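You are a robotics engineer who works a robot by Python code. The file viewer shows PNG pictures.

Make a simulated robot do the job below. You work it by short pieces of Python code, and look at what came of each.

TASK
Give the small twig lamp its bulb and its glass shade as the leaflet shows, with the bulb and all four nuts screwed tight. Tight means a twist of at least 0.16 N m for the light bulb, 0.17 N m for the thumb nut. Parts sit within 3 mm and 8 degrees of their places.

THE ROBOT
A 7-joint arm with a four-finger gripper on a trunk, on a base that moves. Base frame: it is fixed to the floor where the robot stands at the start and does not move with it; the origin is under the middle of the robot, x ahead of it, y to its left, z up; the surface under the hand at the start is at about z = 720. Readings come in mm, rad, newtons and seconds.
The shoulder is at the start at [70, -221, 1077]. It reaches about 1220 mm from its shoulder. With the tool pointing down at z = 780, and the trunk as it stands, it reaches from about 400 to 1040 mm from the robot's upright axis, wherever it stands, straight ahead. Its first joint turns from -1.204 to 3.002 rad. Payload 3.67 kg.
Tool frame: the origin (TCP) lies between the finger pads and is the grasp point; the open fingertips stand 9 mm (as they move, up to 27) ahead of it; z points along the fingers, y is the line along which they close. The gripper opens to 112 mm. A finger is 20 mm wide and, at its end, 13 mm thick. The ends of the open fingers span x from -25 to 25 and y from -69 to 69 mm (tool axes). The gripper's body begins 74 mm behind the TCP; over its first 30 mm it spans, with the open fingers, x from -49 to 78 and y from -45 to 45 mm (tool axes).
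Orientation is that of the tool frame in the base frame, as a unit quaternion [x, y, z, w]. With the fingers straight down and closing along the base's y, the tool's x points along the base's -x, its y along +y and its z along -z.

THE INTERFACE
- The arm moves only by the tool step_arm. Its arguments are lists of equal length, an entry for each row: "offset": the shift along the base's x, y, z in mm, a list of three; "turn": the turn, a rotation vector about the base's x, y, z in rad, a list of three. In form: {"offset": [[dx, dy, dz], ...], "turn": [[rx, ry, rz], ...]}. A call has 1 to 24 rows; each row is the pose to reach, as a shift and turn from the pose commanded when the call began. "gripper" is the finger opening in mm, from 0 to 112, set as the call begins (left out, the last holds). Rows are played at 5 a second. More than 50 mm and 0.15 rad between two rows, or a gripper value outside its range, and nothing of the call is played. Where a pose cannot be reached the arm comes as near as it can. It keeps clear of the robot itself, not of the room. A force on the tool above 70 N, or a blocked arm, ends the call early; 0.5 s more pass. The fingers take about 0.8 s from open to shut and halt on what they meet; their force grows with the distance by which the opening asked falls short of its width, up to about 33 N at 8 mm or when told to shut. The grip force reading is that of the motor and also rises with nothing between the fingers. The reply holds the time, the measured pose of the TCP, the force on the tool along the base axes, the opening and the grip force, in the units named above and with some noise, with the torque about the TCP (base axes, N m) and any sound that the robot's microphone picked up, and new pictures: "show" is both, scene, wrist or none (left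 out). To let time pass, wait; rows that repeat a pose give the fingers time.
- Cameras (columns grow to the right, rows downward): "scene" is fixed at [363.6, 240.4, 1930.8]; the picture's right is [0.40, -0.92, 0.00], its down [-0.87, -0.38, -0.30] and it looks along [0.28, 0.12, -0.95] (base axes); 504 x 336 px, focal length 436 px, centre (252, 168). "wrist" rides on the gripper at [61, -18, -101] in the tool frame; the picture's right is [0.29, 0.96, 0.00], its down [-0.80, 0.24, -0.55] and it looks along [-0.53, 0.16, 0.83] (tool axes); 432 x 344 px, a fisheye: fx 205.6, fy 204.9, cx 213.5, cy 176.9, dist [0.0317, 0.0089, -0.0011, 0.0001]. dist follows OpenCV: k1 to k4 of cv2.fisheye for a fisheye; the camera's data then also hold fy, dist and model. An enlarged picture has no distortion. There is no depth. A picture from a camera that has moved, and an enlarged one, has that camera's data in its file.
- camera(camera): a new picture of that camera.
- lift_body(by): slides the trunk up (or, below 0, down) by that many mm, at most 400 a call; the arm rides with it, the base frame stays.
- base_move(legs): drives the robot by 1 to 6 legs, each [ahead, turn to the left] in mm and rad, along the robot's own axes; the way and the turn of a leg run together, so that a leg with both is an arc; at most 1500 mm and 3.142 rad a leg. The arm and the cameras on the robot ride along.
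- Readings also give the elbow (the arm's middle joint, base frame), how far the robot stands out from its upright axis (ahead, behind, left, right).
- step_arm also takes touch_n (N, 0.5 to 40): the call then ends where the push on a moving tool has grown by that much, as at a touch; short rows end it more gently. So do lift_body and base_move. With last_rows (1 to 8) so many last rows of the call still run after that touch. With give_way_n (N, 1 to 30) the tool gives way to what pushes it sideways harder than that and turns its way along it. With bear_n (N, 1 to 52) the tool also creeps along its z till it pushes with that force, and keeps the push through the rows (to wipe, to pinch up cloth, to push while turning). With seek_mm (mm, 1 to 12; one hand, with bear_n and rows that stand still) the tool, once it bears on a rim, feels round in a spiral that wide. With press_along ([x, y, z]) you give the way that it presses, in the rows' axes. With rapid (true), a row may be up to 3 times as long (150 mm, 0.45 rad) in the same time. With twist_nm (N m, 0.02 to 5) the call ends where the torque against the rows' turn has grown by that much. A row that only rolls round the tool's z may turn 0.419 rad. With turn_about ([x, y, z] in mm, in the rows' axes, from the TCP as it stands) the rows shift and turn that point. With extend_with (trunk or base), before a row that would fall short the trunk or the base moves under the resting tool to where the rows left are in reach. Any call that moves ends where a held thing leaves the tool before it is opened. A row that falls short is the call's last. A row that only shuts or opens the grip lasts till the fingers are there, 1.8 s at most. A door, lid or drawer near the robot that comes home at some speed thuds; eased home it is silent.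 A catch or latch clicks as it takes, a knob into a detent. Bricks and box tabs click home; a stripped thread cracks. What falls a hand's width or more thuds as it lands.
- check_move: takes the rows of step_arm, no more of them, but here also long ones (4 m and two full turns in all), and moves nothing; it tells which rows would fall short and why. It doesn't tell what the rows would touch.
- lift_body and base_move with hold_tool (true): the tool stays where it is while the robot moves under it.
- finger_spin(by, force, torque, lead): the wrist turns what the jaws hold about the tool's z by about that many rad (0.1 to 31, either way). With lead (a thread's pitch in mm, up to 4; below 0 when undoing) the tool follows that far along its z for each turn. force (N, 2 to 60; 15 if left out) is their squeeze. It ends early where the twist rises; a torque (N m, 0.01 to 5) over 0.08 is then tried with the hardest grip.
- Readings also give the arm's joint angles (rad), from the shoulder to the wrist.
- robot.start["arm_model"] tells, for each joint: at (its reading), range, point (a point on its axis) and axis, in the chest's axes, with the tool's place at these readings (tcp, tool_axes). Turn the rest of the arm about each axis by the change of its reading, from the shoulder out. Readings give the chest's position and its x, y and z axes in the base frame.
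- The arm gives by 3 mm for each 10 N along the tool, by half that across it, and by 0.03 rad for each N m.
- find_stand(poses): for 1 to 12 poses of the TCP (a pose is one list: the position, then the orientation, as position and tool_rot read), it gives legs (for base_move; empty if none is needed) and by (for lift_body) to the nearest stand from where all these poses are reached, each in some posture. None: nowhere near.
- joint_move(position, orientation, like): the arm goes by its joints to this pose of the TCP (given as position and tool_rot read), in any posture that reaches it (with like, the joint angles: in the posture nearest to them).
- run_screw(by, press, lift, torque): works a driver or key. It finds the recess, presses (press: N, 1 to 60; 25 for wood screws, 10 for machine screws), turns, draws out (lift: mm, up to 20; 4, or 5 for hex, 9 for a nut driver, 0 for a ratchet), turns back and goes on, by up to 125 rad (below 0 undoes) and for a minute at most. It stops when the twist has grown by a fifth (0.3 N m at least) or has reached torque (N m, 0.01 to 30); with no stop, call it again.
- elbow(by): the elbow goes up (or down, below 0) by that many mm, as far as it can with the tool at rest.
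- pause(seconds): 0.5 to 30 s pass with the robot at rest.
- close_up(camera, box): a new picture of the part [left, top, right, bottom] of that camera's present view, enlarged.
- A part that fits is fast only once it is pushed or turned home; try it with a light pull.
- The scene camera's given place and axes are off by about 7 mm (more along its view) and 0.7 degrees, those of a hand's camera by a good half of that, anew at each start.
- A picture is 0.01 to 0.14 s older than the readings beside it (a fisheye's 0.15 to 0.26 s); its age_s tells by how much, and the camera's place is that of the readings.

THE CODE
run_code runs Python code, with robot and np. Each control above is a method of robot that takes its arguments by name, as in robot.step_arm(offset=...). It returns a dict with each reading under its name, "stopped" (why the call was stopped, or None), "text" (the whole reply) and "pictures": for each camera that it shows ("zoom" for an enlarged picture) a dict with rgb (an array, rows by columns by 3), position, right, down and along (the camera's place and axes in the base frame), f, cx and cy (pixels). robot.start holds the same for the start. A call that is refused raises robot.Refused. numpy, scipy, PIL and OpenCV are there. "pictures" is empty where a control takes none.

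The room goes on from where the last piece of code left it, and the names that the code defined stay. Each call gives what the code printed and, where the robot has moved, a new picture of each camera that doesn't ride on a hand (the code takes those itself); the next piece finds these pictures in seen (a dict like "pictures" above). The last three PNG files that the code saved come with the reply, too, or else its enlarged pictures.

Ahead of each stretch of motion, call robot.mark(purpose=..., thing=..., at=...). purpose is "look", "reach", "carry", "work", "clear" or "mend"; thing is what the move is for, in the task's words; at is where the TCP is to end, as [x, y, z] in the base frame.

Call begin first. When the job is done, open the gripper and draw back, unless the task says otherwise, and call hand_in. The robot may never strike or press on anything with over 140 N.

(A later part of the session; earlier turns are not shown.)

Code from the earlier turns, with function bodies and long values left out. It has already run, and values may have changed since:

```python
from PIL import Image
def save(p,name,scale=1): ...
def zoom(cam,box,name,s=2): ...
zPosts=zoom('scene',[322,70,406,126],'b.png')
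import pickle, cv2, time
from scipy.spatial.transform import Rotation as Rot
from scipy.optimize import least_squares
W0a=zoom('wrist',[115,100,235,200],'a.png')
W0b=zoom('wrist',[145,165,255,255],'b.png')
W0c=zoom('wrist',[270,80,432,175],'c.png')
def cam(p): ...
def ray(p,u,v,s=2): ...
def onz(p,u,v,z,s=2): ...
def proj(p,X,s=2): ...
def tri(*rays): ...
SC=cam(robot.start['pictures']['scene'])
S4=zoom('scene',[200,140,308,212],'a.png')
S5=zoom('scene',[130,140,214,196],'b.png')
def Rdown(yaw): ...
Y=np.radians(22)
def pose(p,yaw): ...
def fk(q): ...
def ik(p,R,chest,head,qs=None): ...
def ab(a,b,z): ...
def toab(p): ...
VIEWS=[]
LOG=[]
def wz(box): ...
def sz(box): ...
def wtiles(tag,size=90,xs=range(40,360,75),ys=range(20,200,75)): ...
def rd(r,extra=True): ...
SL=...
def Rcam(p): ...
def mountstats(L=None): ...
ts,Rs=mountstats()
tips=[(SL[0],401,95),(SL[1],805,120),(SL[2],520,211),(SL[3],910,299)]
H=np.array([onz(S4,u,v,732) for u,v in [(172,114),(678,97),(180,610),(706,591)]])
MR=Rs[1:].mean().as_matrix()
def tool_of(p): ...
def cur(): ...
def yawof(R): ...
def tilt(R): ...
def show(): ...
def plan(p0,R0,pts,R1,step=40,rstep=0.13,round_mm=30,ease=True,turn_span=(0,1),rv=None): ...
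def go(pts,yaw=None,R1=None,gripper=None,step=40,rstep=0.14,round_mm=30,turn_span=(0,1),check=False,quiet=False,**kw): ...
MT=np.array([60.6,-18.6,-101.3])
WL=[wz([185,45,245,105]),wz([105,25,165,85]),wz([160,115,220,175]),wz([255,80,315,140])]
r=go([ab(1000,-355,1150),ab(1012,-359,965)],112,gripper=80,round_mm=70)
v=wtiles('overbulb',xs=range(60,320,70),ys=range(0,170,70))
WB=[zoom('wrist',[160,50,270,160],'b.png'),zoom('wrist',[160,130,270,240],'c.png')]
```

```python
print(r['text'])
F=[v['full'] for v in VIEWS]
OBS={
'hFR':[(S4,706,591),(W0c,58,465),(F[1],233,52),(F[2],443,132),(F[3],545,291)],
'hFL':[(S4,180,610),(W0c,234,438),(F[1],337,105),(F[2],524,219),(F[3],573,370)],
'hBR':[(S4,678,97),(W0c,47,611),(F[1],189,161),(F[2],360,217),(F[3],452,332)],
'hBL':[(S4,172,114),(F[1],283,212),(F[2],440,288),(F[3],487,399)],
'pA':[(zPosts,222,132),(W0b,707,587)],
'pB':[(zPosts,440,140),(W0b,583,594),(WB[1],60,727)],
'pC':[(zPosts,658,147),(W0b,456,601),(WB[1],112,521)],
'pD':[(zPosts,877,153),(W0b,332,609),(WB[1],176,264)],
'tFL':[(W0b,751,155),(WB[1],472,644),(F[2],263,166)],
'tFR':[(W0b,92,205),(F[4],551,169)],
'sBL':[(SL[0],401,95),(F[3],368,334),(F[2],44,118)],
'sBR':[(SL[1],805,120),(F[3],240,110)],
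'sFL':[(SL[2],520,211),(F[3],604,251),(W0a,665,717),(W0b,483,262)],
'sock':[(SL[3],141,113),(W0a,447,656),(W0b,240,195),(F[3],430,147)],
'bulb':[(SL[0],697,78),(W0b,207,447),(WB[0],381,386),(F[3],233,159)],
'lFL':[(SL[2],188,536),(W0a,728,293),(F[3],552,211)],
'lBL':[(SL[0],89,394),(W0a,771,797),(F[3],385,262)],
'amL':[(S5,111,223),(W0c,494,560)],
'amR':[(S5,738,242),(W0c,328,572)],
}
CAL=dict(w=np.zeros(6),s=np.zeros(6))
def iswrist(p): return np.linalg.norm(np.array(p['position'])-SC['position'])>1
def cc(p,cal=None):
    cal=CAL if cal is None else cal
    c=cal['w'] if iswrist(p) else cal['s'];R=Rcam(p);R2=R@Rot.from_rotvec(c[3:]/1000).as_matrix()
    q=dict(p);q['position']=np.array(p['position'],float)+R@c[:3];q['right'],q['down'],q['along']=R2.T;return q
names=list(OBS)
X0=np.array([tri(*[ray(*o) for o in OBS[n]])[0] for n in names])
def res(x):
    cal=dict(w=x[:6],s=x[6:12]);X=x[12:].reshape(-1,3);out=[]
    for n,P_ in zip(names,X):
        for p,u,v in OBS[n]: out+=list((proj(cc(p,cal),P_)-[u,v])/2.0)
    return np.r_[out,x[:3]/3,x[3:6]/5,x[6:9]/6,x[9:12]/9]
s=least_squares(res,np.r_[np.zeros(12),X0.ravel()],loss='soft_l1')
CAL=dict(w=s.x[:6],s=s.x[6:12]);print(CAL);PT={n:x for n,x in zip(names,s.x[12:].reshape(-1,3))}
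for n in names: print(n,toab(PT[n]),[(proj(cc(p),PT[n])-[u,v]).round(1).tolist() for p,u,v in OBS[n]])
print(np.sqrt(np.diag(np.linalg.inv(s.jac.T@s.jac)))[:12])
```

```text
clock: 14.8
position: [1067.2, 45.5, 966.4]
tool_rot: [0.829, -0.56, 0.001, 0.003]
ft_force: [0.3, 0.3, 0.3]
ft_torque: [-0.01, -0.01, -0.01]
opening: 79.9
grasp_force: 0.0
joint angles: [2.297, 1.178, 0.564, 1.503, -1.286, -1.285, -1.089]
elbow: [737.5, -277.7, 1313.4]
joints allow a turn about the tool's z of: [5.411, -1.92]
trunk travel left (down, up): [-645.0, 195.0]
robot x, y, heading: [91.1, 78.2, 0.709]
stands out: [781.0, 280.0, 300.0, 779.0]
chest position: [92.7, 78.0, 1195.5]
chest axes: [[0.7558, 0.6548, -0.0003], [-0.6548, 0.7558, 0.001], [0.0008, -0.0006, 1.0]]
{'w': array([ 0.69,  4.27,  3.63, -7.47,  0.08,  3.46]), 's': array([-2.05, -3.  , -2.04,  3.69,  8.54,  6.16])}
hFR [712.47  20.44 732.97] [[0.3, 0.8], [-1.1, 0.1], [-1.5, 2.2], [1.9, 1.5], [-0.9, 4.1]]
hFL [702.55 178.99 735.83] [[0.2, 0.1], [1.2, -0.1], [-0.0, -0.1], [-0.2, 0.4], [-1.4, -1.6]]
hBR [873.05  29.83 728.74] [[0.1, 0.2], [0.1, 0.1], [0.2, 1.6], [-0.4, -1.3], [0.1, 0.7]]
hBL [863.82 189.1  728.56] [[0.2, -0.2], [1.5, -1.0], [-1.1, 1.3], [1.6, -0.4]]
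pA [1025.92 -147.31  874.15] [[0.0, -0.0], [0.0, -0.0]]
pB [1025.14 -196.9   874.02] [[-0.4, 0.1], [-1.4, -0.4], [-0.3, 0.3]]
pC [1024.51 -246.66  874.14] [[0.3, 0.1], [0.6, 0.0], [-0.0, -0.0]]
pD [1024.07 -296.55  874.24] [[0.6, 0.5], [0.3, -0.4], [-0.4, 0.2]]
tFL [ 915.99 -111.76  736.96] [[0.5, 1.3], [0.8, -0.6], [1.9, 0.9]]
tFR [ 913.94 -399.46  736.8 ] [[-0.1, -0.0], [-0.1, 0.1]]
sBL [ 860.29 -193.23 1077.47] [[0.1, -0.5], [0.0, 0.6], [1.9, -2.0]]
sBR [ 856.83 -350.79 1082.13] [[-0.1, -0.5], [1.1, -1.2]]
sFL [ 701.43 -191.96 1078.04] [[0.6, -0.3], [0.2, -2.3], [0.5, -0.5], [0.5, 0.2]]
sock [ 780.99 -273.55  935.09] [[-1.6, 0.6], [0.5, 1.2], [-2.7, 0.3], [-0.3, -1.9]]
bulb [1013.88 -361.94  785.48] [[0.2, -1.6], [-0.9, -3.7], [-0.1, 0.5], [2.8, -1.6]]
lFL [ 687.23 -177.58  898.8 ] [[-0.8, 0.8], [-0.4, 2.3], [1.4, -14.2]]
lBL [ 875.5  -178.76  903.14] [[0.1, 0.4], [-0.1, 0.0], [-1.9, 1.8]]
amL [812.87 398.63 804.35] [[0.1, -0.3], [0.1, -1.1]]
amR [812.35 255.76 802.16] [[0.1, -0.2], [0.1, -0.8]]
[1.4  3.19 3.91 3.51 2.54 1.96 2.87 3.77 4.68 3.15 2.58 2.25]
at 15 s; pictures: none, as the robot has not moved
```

```python
def stiles(tag,boxes):
    v=dict(tag=tag,tiles=[sz([x,y,x+84,y+56]) for x,y in boxes],full=robot.camera(camera='scene')['pictures']['scene']);return v
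SV0=stiles('scene0',[(x,y) for y in (70,115,160) for x in (315,385)]+[(x,y) for y in (138,178) for x in (62,130,205)]+[(150,22),(245,25),(160,80),(235,85)])
open('eng.py','w').write('''
import numpy as np, cv2
from scipy.spatial.transform import Rotation as Rot
from scipy.optimize import least_squares
from scipy.ndimage import map_coordinates, gaussian_filter1d, label
def Rz(a):
    c,s=np.cos(a),np.sin(a);return np.array([[c,-s,0],[s,c,0],[0,0,1.]])
def Rv(v):
    v=np.asarray(v,float);t=np.linalg.norm(v)
    if t<1e-12: return np.eye(3)
    k=v/t;K=np.array([[0,-k[2],k[1]],[k[2],0,-k[0]],[-k[1],k[0],0]]);return np.eye(3)+np.sin(t)*K+(1-np.cos(t))*K@K
class M:
    """edge samples: centre C, tangent T, signed silhouette radius r, half length h, name"""
    def __init__(s): s.C=[];s.T=[];s.r=[];s.h=[];s.n=[];s.boxes=[];s.R=np.eye(3);s.t=np.zeros(3);s.name=''
    def at(s,name,t,R): s.name=name;s.t=np.asarray(t,float);s.R=R
    def seg(s,a,b,n,r=0.,trim=0.1):
        a=np.asarray(a,float);b=np.asarray(b,float);d=b-a;L=np.sqrt(d@d)
        f=trim+(1-2*trim)*(np.arange(n)+.5)/n
        s.C.append((a+f[:,None]*d)@s.R.T+s.t);s.T.append(np.tile(s.R@d/L,(n,1)));s.r.append(np.full(n,r));s.h.append(np.full(n,(1-2*trim)*L/n/2));s.n+=[s.name]*n
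    def cyl(s,a,b,r,n,trim=.1): s.seg(a,b,n,r,trim);s.seg(a,b,n,-r,trim)
    def circ(s,c,r,n):
        a=(np.arange(n)+.5)*2*np.pi/n;u=np.stack([np.cos(a),np.sin(a),0*a],1);t=np.stack([-np.sin(a),np.cos(a),0*a],1)
        s.C.append((np.asarray(c,float)+r*u)@s.R.T+s.t);s.T.append(t@s.R.T);s.r.append(np.zeros(n));s.h.append(np.full(n,min(r*np.pi/n,r*.12)));s.n+=[s.name]*n
    def poly(s,P,n,close=True,trim=.1):
        for i in range(len(P) if close else len(P)-1): s.seg(P[i],P[(i+1)%len(P)],n if np.isscalar(n) else n[i%len(n)],0,trim)
    def rect(s,hx,hy,z,n,c=(0,0),trim=.1):
        x,y=c;s.poly([(x-hx,y-hy,z),(x+hx,y-hy,z),(x+hx,y+hy,z),(x-hx,y+hy,z)],n,True,trim)
    def uprights(s,hx,hy,z0,z1,n,c=(0,0),trim=.1):
        for i in(-1,1):
            for j in(-1,1): s.seg((c[0]+i*hx,c[1]+j*hy,z0),(c[0]+i*hx,c[1]+j*hy,z1),n,0,trim)
    def box(s,c,h): s.boxes.append((s.R@np.asarray(c,float)+s.t,s.R,np.asarray(h,float)))
    def done(s):
        s.C=np.concatenate(s.C);s.T=np.concatenate(s.T);s.r=np.concatenate(s.r);s.h=np.concatenate(s.h);return s
def sil(C,T,r,o):
    v=np.cross(T,C-o);v/=np.linalg.norm(v,axis=-1,keepdims=True)+1e-9;return C+r[:,None]*v
def hidden(P,o,boxes,shrink=0.35):
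    H=np.zeros(len(P),bool)
    for c,R,h in boxes:
        h=np.maximum(h-shrink,0.05);a=(o-c)@R;d=(P-o)@R;d=np.where(abs(d)<1e-9,1e-9,d)
        t1=(-h-a)/d;t2=(h-a)/d;tn=np.minimum(t1,t2).max(1);tf=np.maximum(t1,t2).min(1)
        H|=(tn<tf)&(tf>0)&(tn<1)
    return H
def gripmask(full,dil=4):
    im=cv2.GaussianBlur(full['rgb'].astype(np.float32),(0,0),.7);R,G,B=im[...,0],im[...,1],im[...,2]
    body=np.median(im[300:330,150:280,0])
    m=((R<max(body*1.45,60))&(B>R*.88)&((abs(G-B)<14)|(R<.55*G)))
    m[262:]=True
    m=cv2.morphologyEx(m.astype(np.uint8),cv2.MORPH_CLOSE,np.ones((5,5),np.uint8));m[:88]=0
    L,_=label(m);m=(L==L[320,216]).astype(np.uint8)
    return cv2.dilate(m,np.ones((2*dil+1,2*dil+1),np.uint8))>0
def find_edges(img,uv,tn,hl,rng,minc=3.0,dom=1.35):
    """uv centres (corner convention), tn unit tangents, hl half lengths (px), rng search range (px)"""
    N=len(uv);nn=np.stack([-tn[:,1],tn[:,0]],1);st=0.5
    R=int(np.ceil((rng.max()+3)/st));s=np.arange(-R,R+1)*st;t=np.linspace(-1,1,7)
    Q=uv[:,None,None,:]+s[None,:,None,None]*nn[:,None,None,:]+(t[None,None,:,None]*hl[:,None,None,None])*tn[:,None,None,:]-0.5
    pr=np.stack([map_coordinates(img[...,c],[Q[...,1],Q[...,0]],order=1,mode='nearest') for c in range(3)],-1).mean(2)
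    g=np.linalg.norm(gaussian_filter1d(pr,1.6,axis=1,order=1,mode='nearest'),axis=-1)/st
    off=np.zeros(N);ok=np.zeros(N,bool);con=np.zeros(N)
    for i in range(N):
        gi=g[i];pk=np.where((gi[1:-1]>=gi[:-2])&(gi[1:-1]>gi[2:]))[0]+1;pk=pk[abs(s[pk])<=rng[i]]
        if not len(pk): continue
        sc=gi[pk]*np.exp(-.7*(s[pk]/rng[i])**2);o=np.argsort(-sc);k=pk[o[0]]
        if gi[k]<minc or (len(pk)>1 and sc[o[0]]<dom*sc[o[1]]): continue
        den=gi[k-1]-2*gi[k]+gi[k+1];off[i]=s[k]+st*.5*(gi[k-1]-gi[k+1])/den if den<0 else s[k];ok[i]=True;con[i]=gi[k]
    return uv+off[:,None]*nn,nn,ok,con
''')
import importlib,sys;sys.path.insert(0,'.');import eng;importlib.reload(eng);from eng import *
RT=Rz(Y)
def W(a,b,z=0): return RT@np.array([a,b,z],float)
def m_lamp(m,P):
    m.at('lamp',W(P['La'],P['Lb'],0),Rz(Y+P['Lyaw']/1000));z=P['Lz'];H=P['LH'];I=P['LI'];s=P['Ls'];th=P['Lth']
    m.rect(H,H,z,8);m.rect(I,I,z,8);m.rect(H,H,z-th,8)
    for i in(-1,1):
        m.box((i*(H+I)/2,0,z-th/2),((H-I)/2,H,th/2));m.box((0,i*(H+I)/2,z-th/2),(H,(H-I)/2,th/2))
    m.box((0,0,z-th/2),(16,I,th/2))
    m.name='rod'
    for i in(-1,1):
        for j in(-1,1):
            c=(i*s,j*s);w=P['Lw'];m.name='rod';m.uprights(w,w,z,P['Lsh'],7,c,.03);m.rect(w,w,P['Lsh'],1,c,.2);m.box((*c,(z+P['Lsh'])/2),(w,w,(P['Lsh']-z)/2))
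            m.name='stud';m.cyl((*c,P['Lsh']),(*c,P['Ltip']),P['Lr'],2,.2);m.box((*c,(P['Ltip']+P['Lsh'])/2),(P['Lr']*.8,P['Lr']*.8,(P['Ltip']-P['Lsh'])/2))
            m.name='tip';m.circ((*c,P['Ltip']),P['Lrt'],8)
    m.name='sock';m.circ((0,0,P['Sz']),P['Sro'],20);m.circ((0,0,P['Sz']),P['Sri'],20);m.cyl((0,0,z),(0,0,P['Sz']),P['Sro'],2,.15)
    m.box((0,0,(z+P['Sz'])/2-.5),(P['Sro']*.85,P['Sro']*.85,(P['Sz']-z)/2-.5));m.box((0,0,735),(80,80,15))
def m_top(m,P):
    m.at('top',W(P['Ta'],P['Tb'],P['Tz']),Rz(Y+P['Tyaw']/1000));H=P['TH'];I=P['TI'];th=P['Tth']
    m.rect(H,H,0,8);m.rect(I,I,0,6,trim=.15)
    for i in(-1,1):
        m.box((i*(H+I)/2,0,-th/2),((H-I)/2,H,th/2));m.box((0,i*(H+I)/2,-th/2),(H,(H-I)/2,th/2))
        for j in(-1,1): m.name='hole';m.circ((i*P['Ls'],j*P['Ls'],0),P['Tr'],8)
def m_tray(m,P):
    m.at('tray',W(P['Ya'],P['Yb'],P['Yz']),Rz(Y+P['Yyaw']/1000));m.rect(P['Yha'],P['Yhb'],0,[6,12]);m.box((0,0,-6),(P['Yha'],P['Yhb'],6))
GRO={'A':0,'B':2,'C':1,'D':0}   # grooves face +a and -b, turned by k quarter turns
def m_post(m,P,name,t,R,top=True,bottom=False):
    # origin at the centre of the top; grooves at +x and -y
    m.at(name,t,R);w=P['Pw'];L=P['PL'];g=P['Pg'];d=P['Pd']
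    m.uprights(w,w,-L,0,8,trim=.04);m.box((0,0,-L/2),(w,w,L/2))
    for z in ([0] if top else [])+([-L] if bottom else []):
        m.seg((-w,-w,z),(-w,w,z),3);m.seg((-w,w,z),(w,w,z),3)
        m.seg((w,-w,z),(w,-g,z),1,0,.2);m.seg((w,g,z),(w,w,z),1,0,.2);m.seg((-w,-w,z),(-g,-w,z),1,0,.2);m.seg((g,-w,z),(w,-w,z),1,0,.2)
    if top:
        m.name=name+'bore';m.rect(P['Pb'],P['Pb'],0,1,trim=.22)
        m.name=name+'gro';m.poly([(w,-g,0),(w-d,-g,0),(w-d,g,0),(w,g,0)],1,False,.3);m.poly([(-g,-w,0),(-g,d-w,0),(g,d-w,0),(g,-w,0)],1,False,.3)
def m_posts(m,P,which='ABCD'):
    for k in which: m_post(m,P,'post'+k,W(P[k+'a'],P[k+'b'],P['Pz']),Rz(Y+P[k+'yaw']/1000+GRO[k]*np.pi/2))
def m_rack(m,P):
    m.at('rack',W(P['Ka'],P['Kb'],P['Kz']),Rz(Y+P['Kyaw']/1000));m.rect(P['Kha'],P['Khb'],0,[8,12]);m.box((0,0,-3),(P['Kha'],P['Khb'],3))
    m.box((80,85,38),(24,74,38));m.box((80,-85,38),(24,74,38))
def model0(P):
    m=M();m_lamp(m,P);m_top(m,P);m_tray(m,P);m_posts(m,P);m_rack(m,P);return m.done()
PAR=dict(La=780,Lb=-272,Lyaw=-8,Lz=901,LH=94,LI=66,Ls=79,Lth=12,Lw=4,Lsh=1052,Ltip=1078,Lr=3,Lrt=2.6,Sz=935,Sro=19.5,Sri=14.3,
 Ta=788,Tb=104.6,Tz=731,Tyaw=60,TH=94,TI=66,Tth=10,Tr=3.6,Ya=982,Yb=-256,Yz=737,Yyaw=-7,Yha=67,Yhb=144,
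 Pw=12,PL=150,Pg=2.7,Pd=4.5,Pb=4.5,Pz=874,Aa=1025.9,Ab=-147.3,Ba=1025.1,Bb=-196.9,Ca=1024.5,Cb=-246.7,Da=1024.1,Db=-296.5,Ayaw=0,Byaw=0,Cyaw=0,Dyaw=0,
 Ka=760,Kb=420,Kz=727,Kyaw=0,Kha=108,Khb=178)
def overlay(p,m,name=None,s=2,col=(255,0,255),vc=None,ret=False):
    q=cc(p) if vc is None else vc;im=cv2.resize(p['rgb'].astype(np.uint8),None,fx=s,fy=s,interpolation=cv2.INTER_CUBIC);o=q['position']
    X=sil(m.C,m.T,m.r,o);vis=~hidden(X,o,m.boxes)&((X-o)@q['along']>10)
    A=proj(q,X-m.T*m.h[:,None]*.8,s);B=proj(q,X+m.T*m.h[:,None]*.8,s)
    for a,b in zip(A[vis],B[vis]):
        if abs(a).max()<3000 and abs(b).max()<3000: cv2.line(im,tuple(((a-.5)*16).astype(int)),tuple(((b-.5)*16).astype(int)),col,1,cv2.LINE_AA,4)
    if name: Image.fromarray(im).save(name)
    if ret: return im
m=model0(PAR);print(len(m.C))
def sheet(ims,cols,name):
    h=max(i.shape[0] for i in ims);w=max(i.shape[1] for i in ims);rows=-(-len(ims)//cols);S=np.zeros((rows*h,cols*w,3),np.uint8)
    for k,i in enumerate(ims): S[k//cols*h:k//cols*h+i.shape[0],k%cols*w:k%cols*w+i.shape[1]]=i
    Image.fromarray(S).save(name)
sheet([overlay(p,m,s=1.5,ret=True) for p in SV0['tiles'][:6]],2,'a.png')
sheet([overlay(p,m,s=1,ret=True) for p in SV0['tiles'][6:12]],3,'b.png')
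sheet([np.where(gripmask(v['full'])[...,None],v['full']['rgb']//2+np.array([100,0,0],np.uint8),v['full']['rgb']) for v in VIEWS],3,'c.png')
```

```text
688
at 15 s; pictures: a.png, b.png, c.png
```

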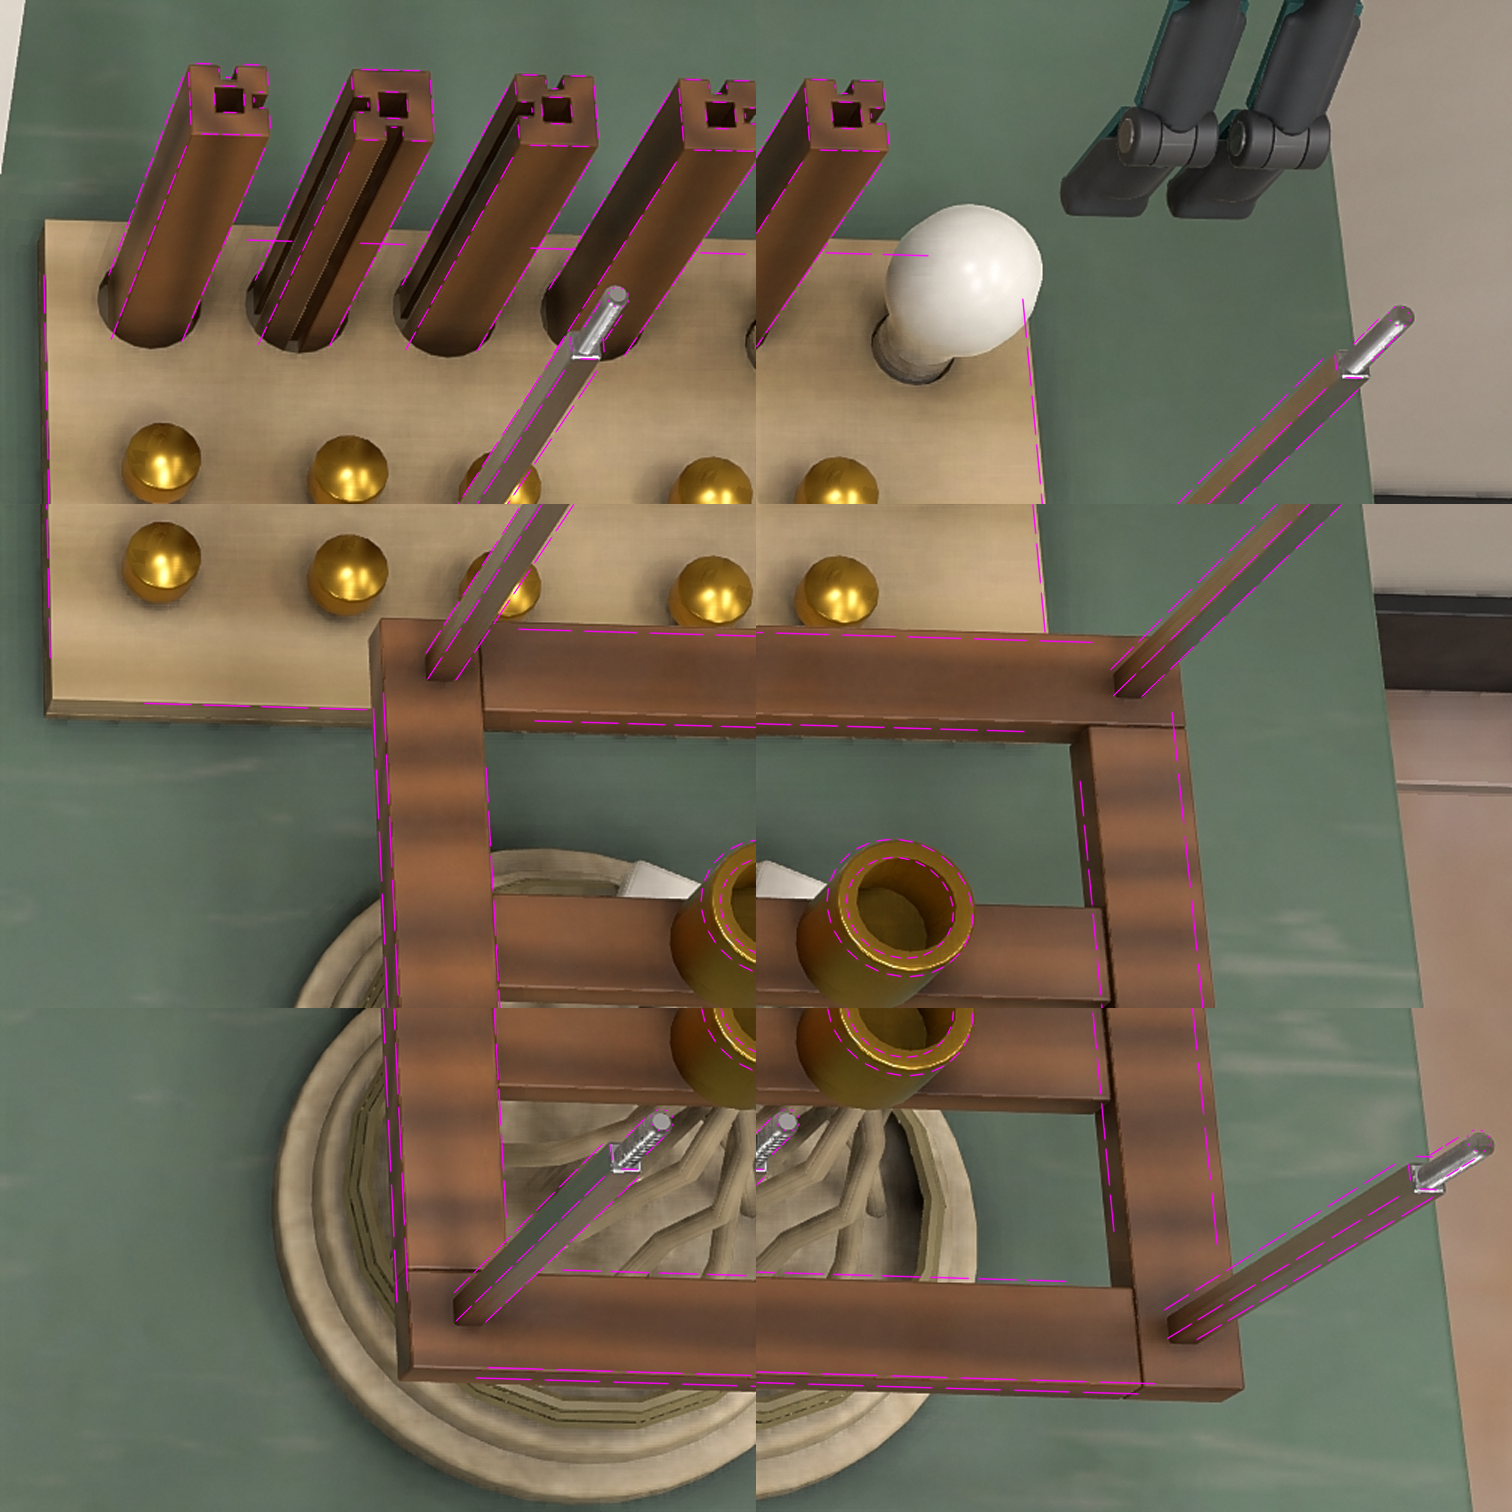

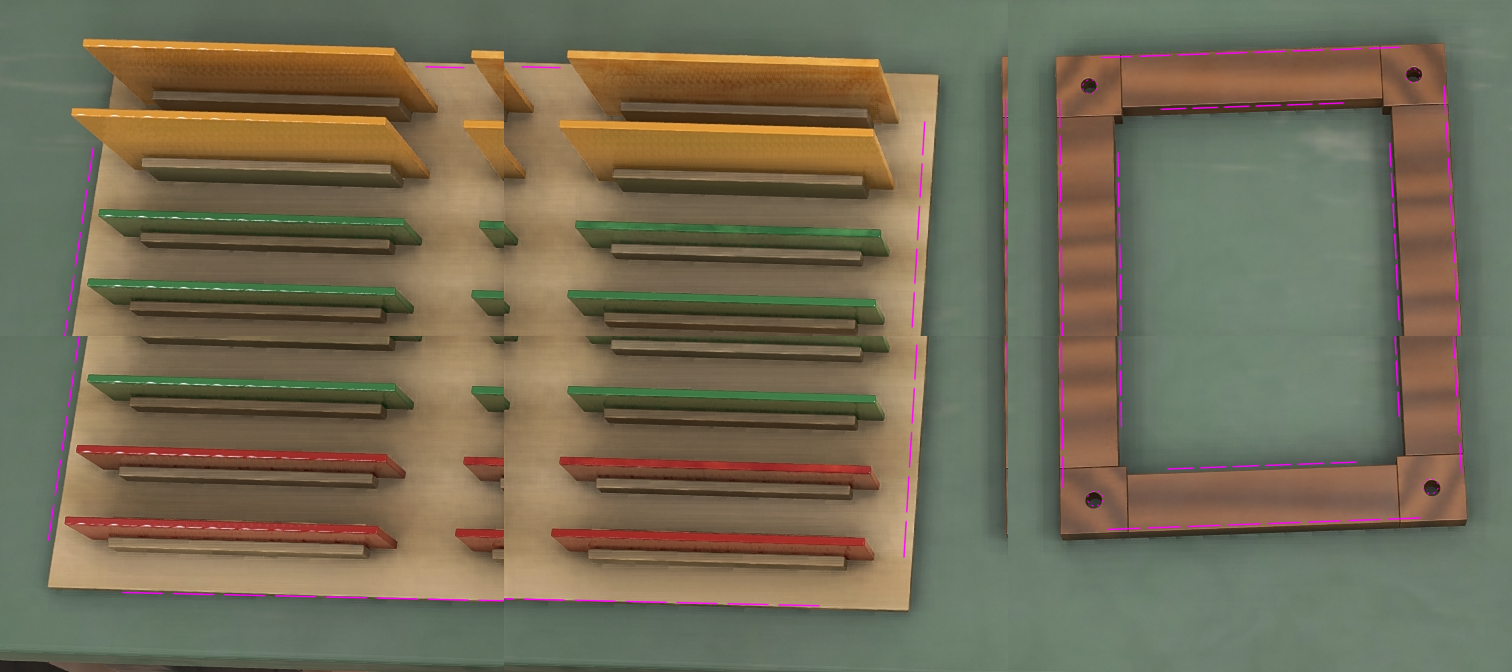

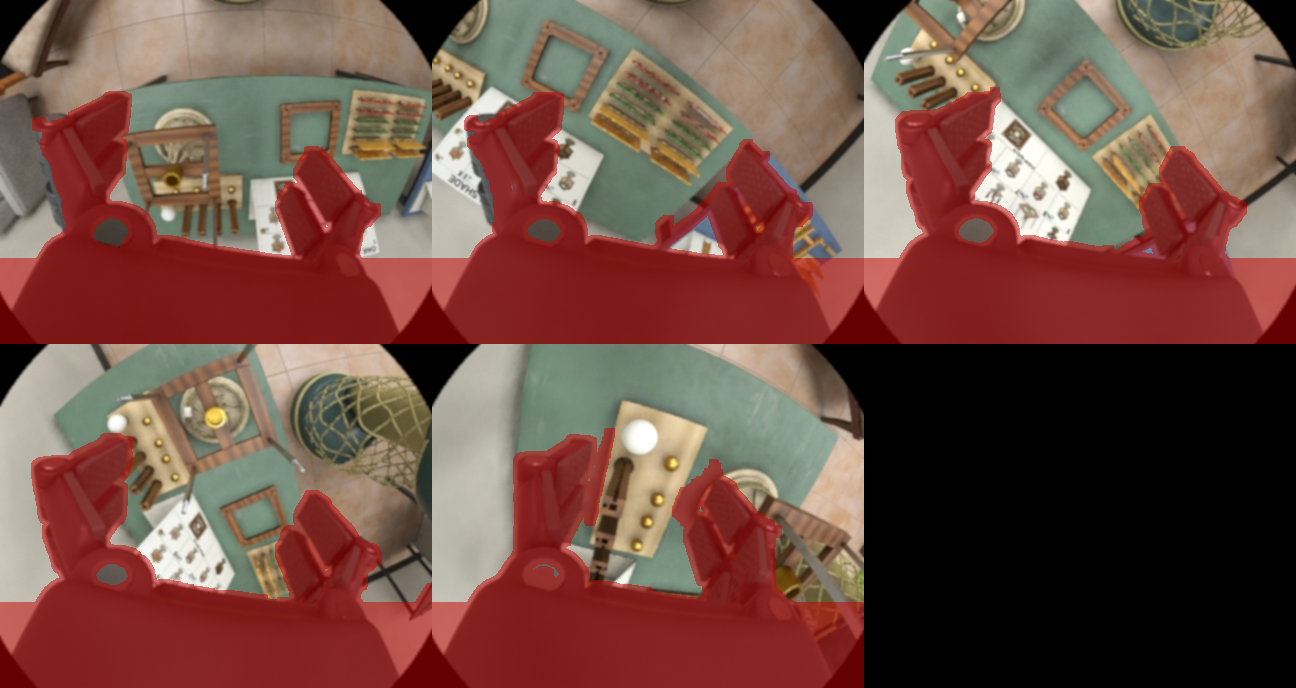

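```python
VIEWS[0]['tiles']+=[W0a,W0b,W0c];VIEWS[3]['tiles']+=WL;VIEWS[4]['tiles']+=WB
def vcam(v,cal,dv=None):
    p=v['full'];c=cal['w'] if iswrist(p) else cal['s'];R=Rcam(p);o=np.array(p['position'],float)+R@c[:3];R=R@Rv(c[3:]/1000)
    if dv is not None: o=o+dv[:3];R=Rv(dv[3:]/1000)@R
    return o,R
def tcam(t,o,R):
    q=dict(t);q['position']=o;q['right'],q['down'],q['along']=R.T;return q
def measure(m,v,o,R,rng_mm,rng_min=2.0,rng_max=14,skip=(),only=None,minc=3.0):
    X=sil(m.C,m.T,m.r,o);Xc=(X-o)@R;dist=np.linalg.norm(Xc,axis=1)
    vis=(Xc[:,2]>15)&~hidden(X,o,m.boxes)&~hidden(X+m.T*m.h[:,None],o,m.boxes)&~hidden(X-m.T*m.h[:,None],o,m.boxes)
    nm=np.array(m.n)
    for k in list(skip)+list(v.get('skip',())): vis&=~np.char.startswith(nm,k)
    if only is not None: vis&=np.any([np.char.startswith(nm,k) for k in only],axis=0)
    if iswrist(v['full']):
        if 'mask' not in v: v['mask']=gripmask(v['full'],v.get('dil',3))
        for e in(-1,0,1):
            uv=np.nan_to_num(proj(tcam(v['full'],o,R),X+e*m.T*m.h[:,None],1));iu=np.clip(uv[:,0].astype(int),0,431);iv=np.clip(uv[:,1].astype(int),0,343);vis&=~v['mask'][iv,iu]
    best=np.full(len(X),-1);bf=np.zeros(len(X));UV=[]
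    for k,t in enumerate(v['tiles']):
        z=np.maximum(Xc[:,2],1);uv=np.stack([t['f']*Xc[:,0]/z+t['cx'],t['f']*Xc[:,1]/z+t['cy']],1);UV.append(uv);h,w=t['rgb'].shape[:2]
        ins=vis&(uv[:,0]>12)&(uv[:,0]<w-12)&(uv[:,1]>12)&(uv[:,1]<h-12)&(t['f']>bf);best[ins]=k;bf[ins]=t['f']
    out=[]
    for k,t in enumerate(v['tiles']):
        I=np.where(best==k)[0]
        if not len(I): continue
        q=tcam(t,o,R);uv=UV[k][I];d=proj(q,X[I]+m.T[I]*m.h[I,None],1)-proj(q,X[I]-m.T[I]*m.h[I,None],1);L=np.linalg.norm(d,axis=1)+1e-9;tn=d/L[:,None]
        sc=t['f']/Xc[I,2];good=L/(2*m.h[I]*sc)>.12
        e,nn,ok,con=find_edges(t['rgb'].astype(np.float32),uv,tn,np.minimum(L/2,12),np.clip(rng_mm*sc,rng_min,rng_max),minc)
        ok&=good
        for j in np.where(ok)[0]: out.append((I[j],(e[j,0]-t['cx'])/t['f'],(e[j,1]-t['cy'])/t['f'],nn[j,0],nn[j,1],t['f'],k))
    return np.array(out).reshape(-1,7)
def resid(m,ob,o,R):
    I=ob[:,0].astype(int);X=(sil(m.C[I],m.T[I],m.r[I],o)-o)@R
    return ((X[:,0]/X[:,2]-ob[:,1])*ob[:,3]+(X[:,1]/X[:,2]-ob[:,2])*ob[:,4])*ob[:,5]
def fit(model,P,free,views,rngs=(3,2,1.2,.8),cal=False,dv=None,prior=None,sig=0.5,verbose=True,**kw):
    """model(P,v) or model(P); free: names; cal: also fit the mounts; dv: (mm,mrad) prior of each view's own error"""
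    global CAL
    P=dict(P);P0=dict(P);C=dict(CAL);nf=len(free);prior=prior or {};per=model.__code__.co_argcount==2
    D=[np.array(v.get('dv',np.zeros(6)),float) for v in views]
    def ms(P):
        if per: return [model(P,v) for v in views]
        m=model(P);return [m]*len(views)
    for rng in rngs:
        mm=ms(P);OB=[measure(m,v,*vcam(v,C,d),rng,**kw) for m,v,d in zip(mm,views,D)]
        for it in range(3):
            mm=ms(P);cams=[vcam(v,C,d) for v,d in zip(views,D)]
            rs=[resid(m,ob,*c) for m,ob,c in zip(mm,OB,cams)];r=np.concatenate(rs);ix=np.r_[0,np.cumsum([len(a) for a in rs])]
            n=nf+(12 if cal else 0)+(6*len(views) if dv else 0);J=np.zeros((len(r),n));pw=np.zeros(n);pr=np.zeros(n)
            for k,name in enumerate(free):
                Q=dict(P);Q[name]+=.02;m2=ms(Q);J[:,k]=(np.concatenate([resid(m,ob,*c) for m,ob,c in zip(m2,OB,cams)])-r)/.02
                mu,sg=prior.get(name,(P0[name],10.));pw[k]=1/sg**2;pr[k]=P[name]-mu
            k=nf
            if cal:
                for key,sg in(('w',[3]*3+[5]*3),('s',[6]*3+[9]*3)):
                    for j in range(6):
                        C2=dict(C);C2[key]=C[key]+np.eye(6)[j]*.02
                        J[:,k]=(np.concatenate([resid(m,ob,*vcam(v,C2,d)) for m,ob,v,d in zip(mm,OB,views,D)])-r)/.02;pw[k]=1/sg[j]**2;pr[k]=C[key][j];k+=1
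            if dv:
                for i,v in enumerate(views):
                    sg=v.get('dvs',dv) if iswrist(v['full']) else (1e-3,1e-3)
                    for j in range(6):
                        J[ix[i]:ix[i+1],k]=(resid(mm[i],OB[i],*vcam(v,C,D[i]+np.eye(6)[j]*.02))-rs[i])/.02;pw[k]=1/sg[j//3]**2;pr[k]=D[i][j];k+=1
            c=max(sig*1.5,np.median(abs(r))*2) if len(r) else 1;w=1/(1+(r/c)**2)/(2*sig)**2
            Hh=J.T@(J*w[:,None])+np.diag(pw);dx=-np.linalg.solve(Hh,J.T@(w*r)+pw*pr)
            for k,name in enumerate(free): P[name]+=dx[k]
            k=nf
            if cal: C=dict(w=C['w']+dx[k:k+6],s=C['s']+dx[k+6:k+12]);k+=12
            if dv: D=[d+dx[k+6*i:k+6*i+6] for i,d in enumerate(D)]
    sd=np.sqrt(np.diag(np.linalg.inv(Hh)))
    if verbose:
        print('n',[len(a) for a in rs],'med',[round(float(np.median(abs(a))),2) if len(a) else None for a in rs])
        print(', '.join(f'{n}={P[n]:.2f}({s:.2f})' for n,s in zip(free,sd)))
        if cal: print(C,sd[nf:nf+12])
        if dv and verbose>1:
            for v,d in zip(views,D): print(v['tag'],d)
    return dict(P=P,C=C,D=D,OB=OB,rs=rs,sd=dict(zip(free,sd)),m=mm)
PAR.update(La=780.3,Lb=-273,Lyaw=-2,LH=95,LI=68,Ya=984,Yha=70,Kb=417.5,TH=94.5,TI=67)
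free=[k for k in PAR if k not in('PL','Tth')]
t=time.time();ALL=[SV0]+VIEWS
R1=fit(model0,PAR,free,ALL,rngs=(4,3,2.5,2,1.5,1.2,1.0),cal=True,dv=(.2,.4),verbose=2);print(time.time()-t)
```

```text
n [528, 433, 264, 395, 413, 104] med [0.25, 0.32, 0.25, 0.25, 0.27, 0.21]
La=779.60(0.24), Lb=-273.14(0.24), Lyaw=-9.29(0.58), Lz=904.75(2.15), LH=95.72(0.07), LI=68.15(0.06), Ls=79.94(0.05), Lth=15.05(0.23), Lw=3.67(0.02), Lsh=1051.37(2.15), Ltip=1079.88(2.14), Lr=2.74(0.07), Lrt=2.00(0.04), Sz=938.62(2.14), Sro=18.37(0.06), Sri=13.21(0.05), Ta=787.72(0.23), Tb=105.89(0.23), Tz=733.02(2.15), Tyaw=59.82(0.80), TH=95.71(0.07), TI=68.09(0.07), Tr=3.59(0.06), Ya=985.88(0.28), Yb=-256.81(0.25), Yz=737.40(2.16), Yyaw=-9.37(1.33), Yha=69.93(0.15), Yhb=144.78(0.12), Pw=11.89(0.03), Pg=2.42(0.07), Pd=4.84(0.10), Pb=4.24(0.06), Pz=874.26(2.14), Aa=1026.74(0.23), Ab=-147.47(0.23), Ba=1026.50(0.23), Bb=-197.32(0.23), Ca=1026.06(0.24), Cb=-247.28(0.24), Da=1025.64(0.25), Db=-297.23(0.25), Ayaw=0.51(5.49), Byaw=-4.51(4.84), Cyaw=-7.93(4.83), Dyaw=-9.04(4.68), Ka=760.30(7.07), Kb=419.37(0.37), Kz=724.82(2.18), Kyaw=-8.59(1.14), Kha=107.72(7.07), Khb=179.82(0.16)
{'w': array([ -0.32,   2.23,   2.57, -10.36,   2.23,   4.44]), 's': array([-0.82, -0.84, -7.32,  5.87,  6.5 ,  6.84])} [0.25 1.2  1.78 0.35 0.42 0.48 0.55 0.85 2.07 0.45 0.42 0.54]
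scene0 [-0.  0.  0. -0. -0. -0.]
start [ 0.25 -0.    0.71 -0.17 -0.55  0.05]
afterbase [ 0.06  0.21 -0.06  0.01 -0.08  0.8 ]
way0 [ 0.03  0.03 -0.63 -0.09  0.88 -0.53]
way1 [-0.52 -0.76 -0.3  -0.41  0.05 -0.22]
overbulb [ 0.17  0.52  0.27  0.52 -0.13 -0.12]
12.024235010147095
at 15 s; pictures: none, as the robot has not moved
```

```python
PAR=R1['P'];CAL=R1['C']
for v,d in zip(ALL,R1['D']): v['dv']=d
def sphere(m,c,r,o,n=24,keep=None):
    d=c-o;L=np.linalg.norm(d);d=d/L;e1=np.cross(d,[1,0,0.]);e1/=np.linalg.norm(e1);e2=np.cross(d,e1)
    m.at(m.name,c-d*r*r/L,np.stack([e1,e2,d],1));m.circ((0,0,0),r*np.sqrt(1-r*r/L/L),n)
def modelB(P,v):
    m=M();m.name='bulb';sphere(m,W(P['Ua'],P['Ub'],P['Uz']),P['Ur'],vcam(v,CAL,v.get('dv'))[0],32)
    m_lamp(m,P);m_posts(m,P);return m.done()
PAR.update(Ua=1014.5,Ub=-362,Uz=786,Ur=22.5)
R2=fit(modelB,PAR,['Ua','Ub','Uz','Ur'],ALL,rngs=(3,2,1),only=['bulb'])
PAR=R2['P']
sheet([overlay(SV0['tiles'][1],R2['m'][0],s=1.5,ret=True),overlay(WB[0],R2['m'][5],s=1.5,ret=True,vc=tcam(WB[0],*vcam(VIEWS[4],CAL,VIEWS[4]['dv'])))],2,'a.png')
zoom('scene',[388,88,424,116],'b.png',2)
SF=zoom('scene',[408,30,492,100],'c.png',2)
```

```text
n [29, 26, 11, 22, 26, 32] med [0.65, 0.31, 0.39, 0.59, 0.89, 0.39]
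Ua=1015.02(0.07), Ub=-362.08(0.06), Uz=787.23(0.18), Ur=23.75(0.05)
at 15 s; pictures: a.png, b.png, c.png
```

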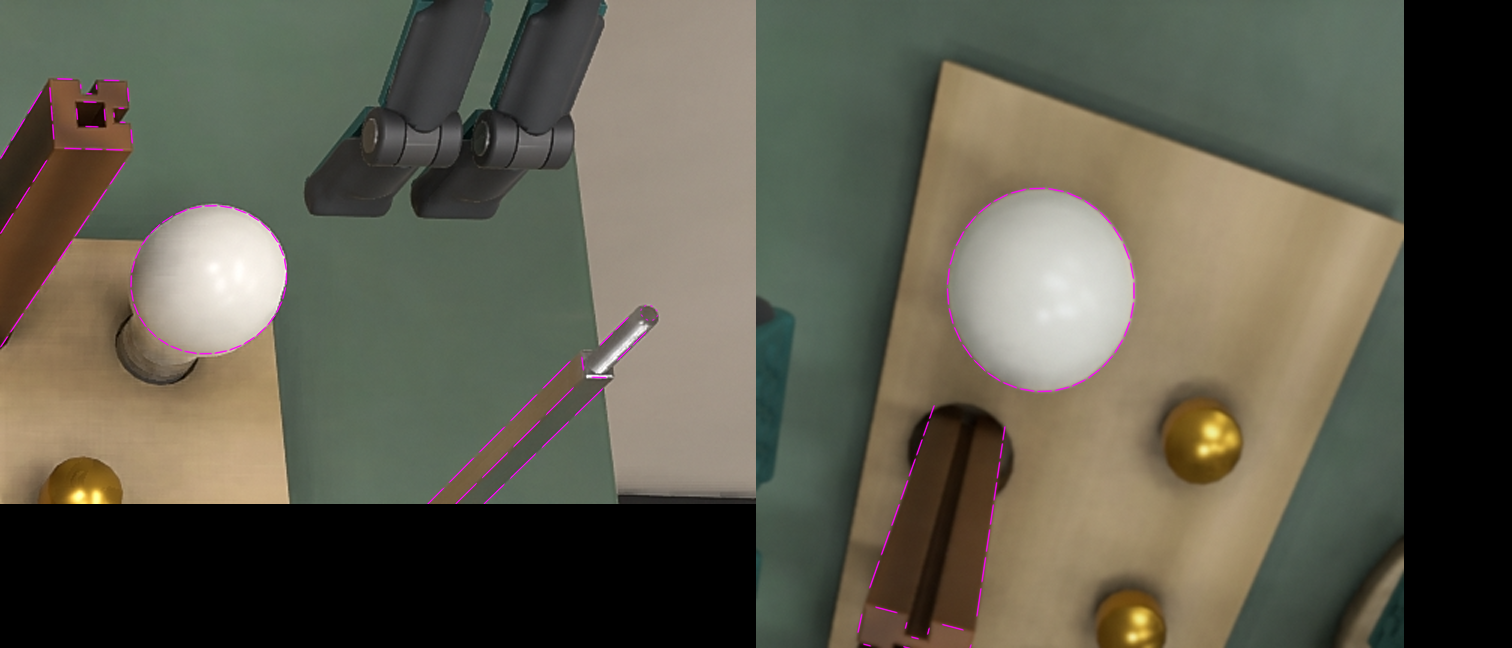

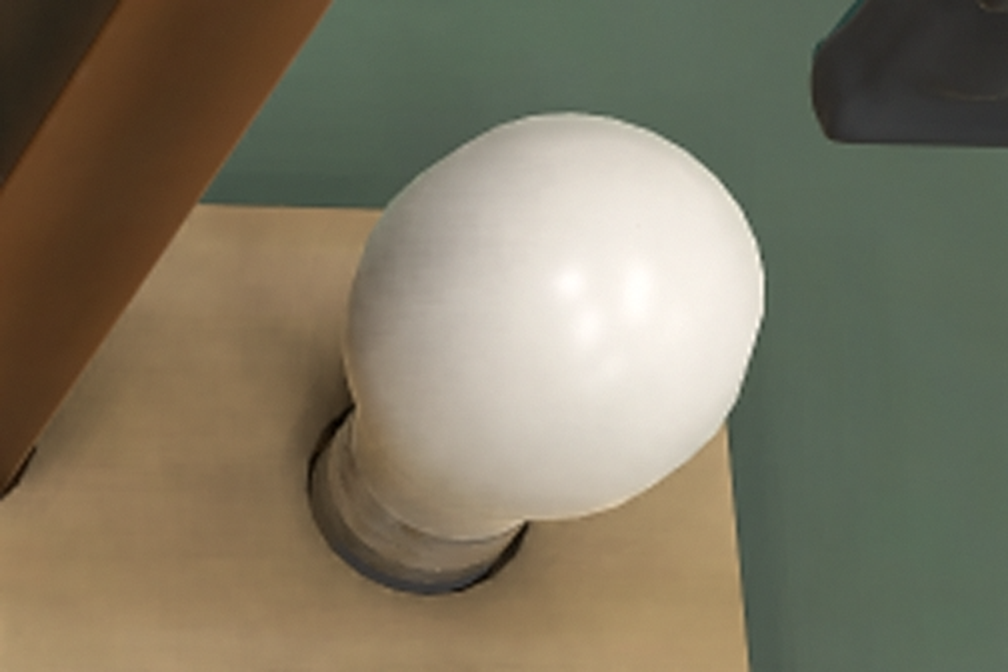

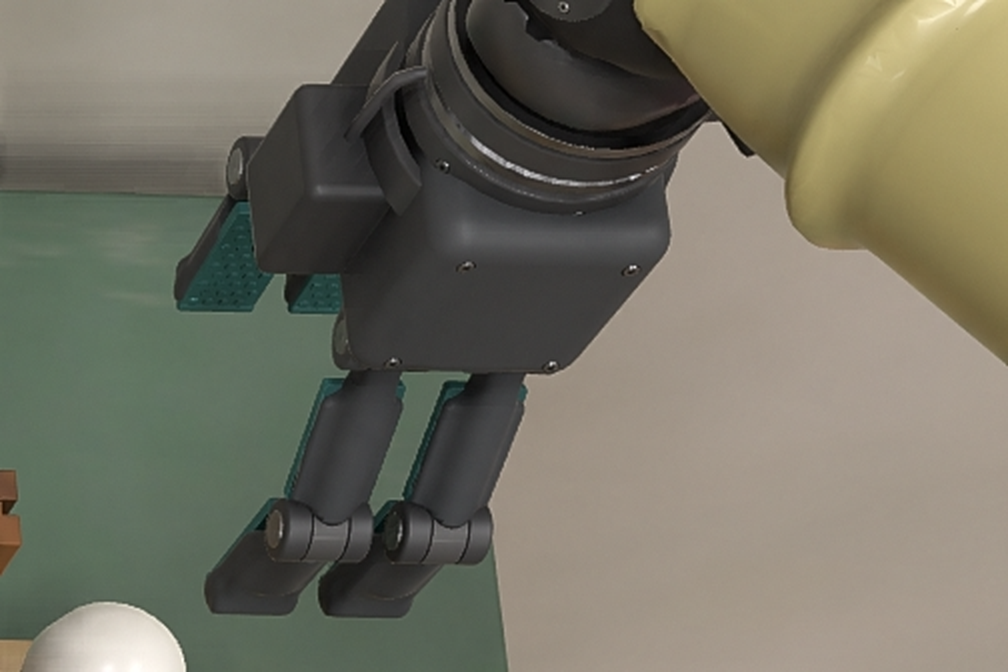

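```python
def toolray(p,u,v,s=2):
    o,d=ray(cc(p),u,v,s);t,R=tool_of(p);return R.T@(o-t),R.T@d
def ontool(p,u,v,axis,val,s=2):
    o,d=toolray(p,u,v,s);return o+d*(val-o[axis])/d[axis]
for p,uvs,op in[(F[0],[(252,193),(622,302),(556,410)],112),(F[4],[(319,197),(570,270),(513,382)],80)]:
    print(op,[ontool(p,*uv,1,sg*op/2) for uv,sg in zip(uvs,(-1,1,1))])
YL=22+np.degrees(PAR['Lyaw']/1000);print(YL)
r=go(W(1015.0,-362.1,842),112,gripper=64,step=35)
def wview(tag,boxes,store=True):
    v=dict(tag=tag,tiles=[wz(b) for b in boxes],full=robot.camera(camera='wrist')['pictures']['wrist'])
    if store: VIEWS.append(v)
    return v
v=wview('bulb2',[[140,40,280,180],[200,70,290,160],[200,140,290,230],[150,0,250,90],[220,0,320,90]]);save(v['full'],'a.png',2)
R3=fit(modelB,PAR,['Ua','Ub'],[v],rngs=(3,2,1),only=['bulb'])
overlay(v['tiles'][0],R3['m'][0],'b.png')
zoom('scene',[375,60,459,116],'c.png',2)
```

```text
112 [array([ 26.08, -56.  ,   3.33]), array([23.28, 56.  ,  7.07]), array([-24.44,  56.  ,   8.67])]
80 [array([ 25.65, -40.  ,  14.64]), array([24.24, 40.  , 18.2 ]), array([-23.88,  40.  ,  19.4 ])]
21.46786307490874
stop: None | t 16.2 pos [1081.4, 45.9, 841.9] F [0.7, -0.4, -0.6] T [0.01, 0.0, -0.03] open 64.1 grip 0.1
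tcp [1080.26   45.99  839.65] ab [1018.83 -362.03  839.65] yaw 112.03 tilt [-0.15  0.17]
n [32] med [0.74]
Ua=1016.37(0.07), Ub=-363.08(0.05)
at 16 s; pictures: scene, a.png, b.png, c.png
```

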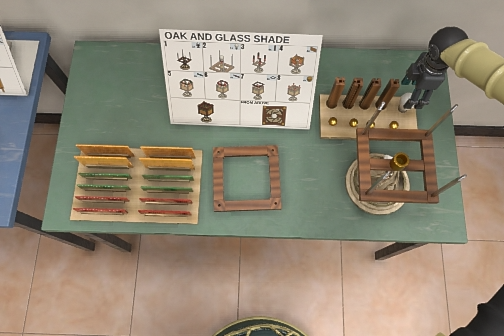

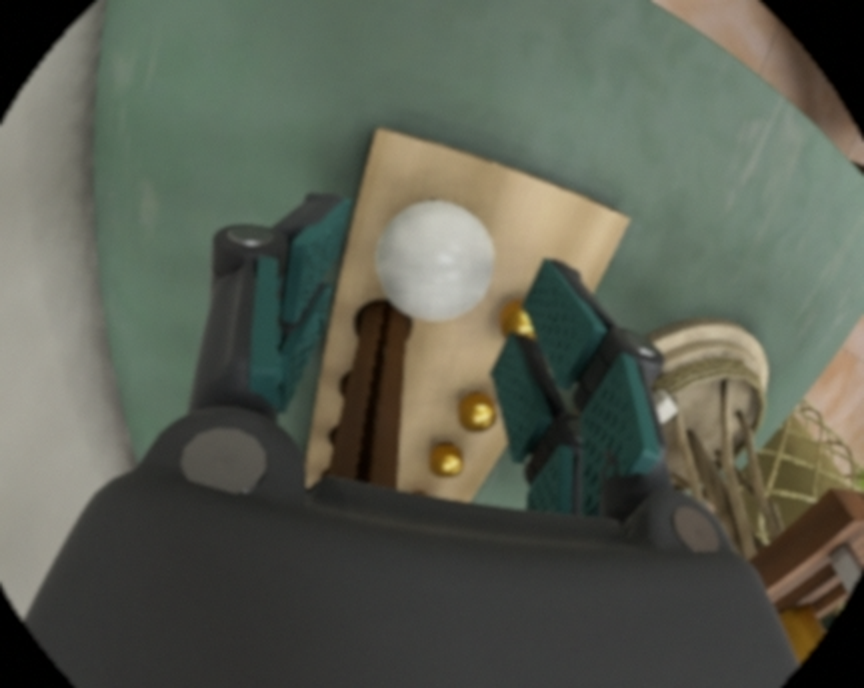

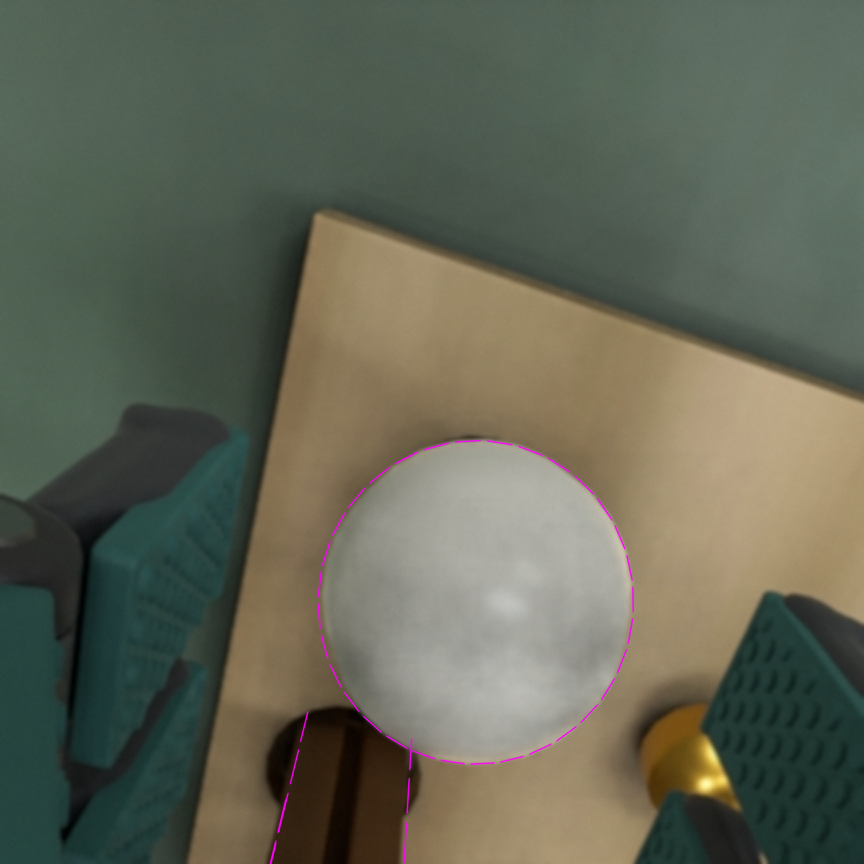

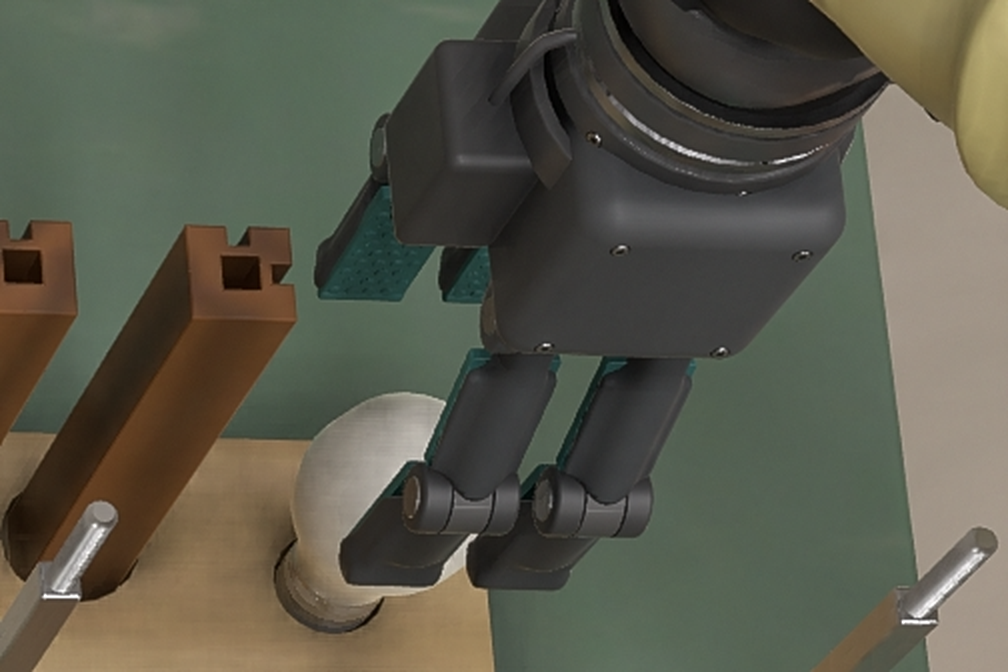

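```python
v=VIEWS[-1]
def locate(v,model=None,verbose=True,**kw):
    R=fit(model or model0,PAR,[],[v],rngs=kw.pop('rngs',(3,2,1,.7)),dv=(1.2,1.0),verbose=False,**kw);v['dv']=R['D'][0]
    if verbose: print('n',len(R['rs'][0]),'med',np.median(abs(R['rs'][0])).round(2),'dv',v['dv'])
    return true_tool(v)
def true_tool(v):
    t,R=tool_of(v['full']);d=v.get('dv',np.zeros(6));o=np.array(v['full']['position'],float);Rd=Rv(d[3:]/1000)
    return o+d[:3]+Rd@(t-o),Rd@R
t,R=locate(v);print('vision',toab(t))
for i in range(2):
    r=robot.pause(seconds=0.5);print(r['clock'],toab(np.array(r['position'])),r['tool_rot'],r['joint angles'],r['chest position'],r['ft_force']);show()
v2=wview('bulb2b',[[140,40,280,180],[200,70,290,160],[200,140,290,230]],store=False);t,R=locate(v2);print('vision',toab(t),tilt(R))
```

```text
n 10 med 0.11 dv [-0.91  0.1   0.03  0.04  0.09  0.06]
vision [1018.01 -361.6   839.69]
16.7 [1019.74 -362.28  842.3 ] [0.828, -0.561, -0.001, -0.001] [2.058, 1.134, 0.581, 1.422, -1.257, -1.079, -1.129] [93.9, 79.0, 1197.1] [0.6, -0.1, -0.4]
tcp [1080.06   46.14  840.03] ab [1018.7  -361.82  840.03] yaw 112.04 tilt [-0.09  0.2 ]
17.2 [1019.74 -362.28  842.4 ] [0.828, -0.561, -0.001, -0.001] [2.058, 1.134, 0.581, 1.422, -1.257, -1.079, -1.129] [93.9, 79.0, 1197.1] [0.3, -0.6, 0.2]
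tcp [1079.96   46.15  840.14] ab [1018.61 -361.77  840.14] yaw 112.04 tilt [-0.09  0.2 ]
n 10 med 0.16 dv [-0.69  0.62  0.07  0.11  0.06  0.05]
vision [1018.2  -360.93  840.22] [-0.09  0.21]
at 17 s; pictures: scene, 168_zoom.png, 169_zoom.png, 170_zoom.png
```

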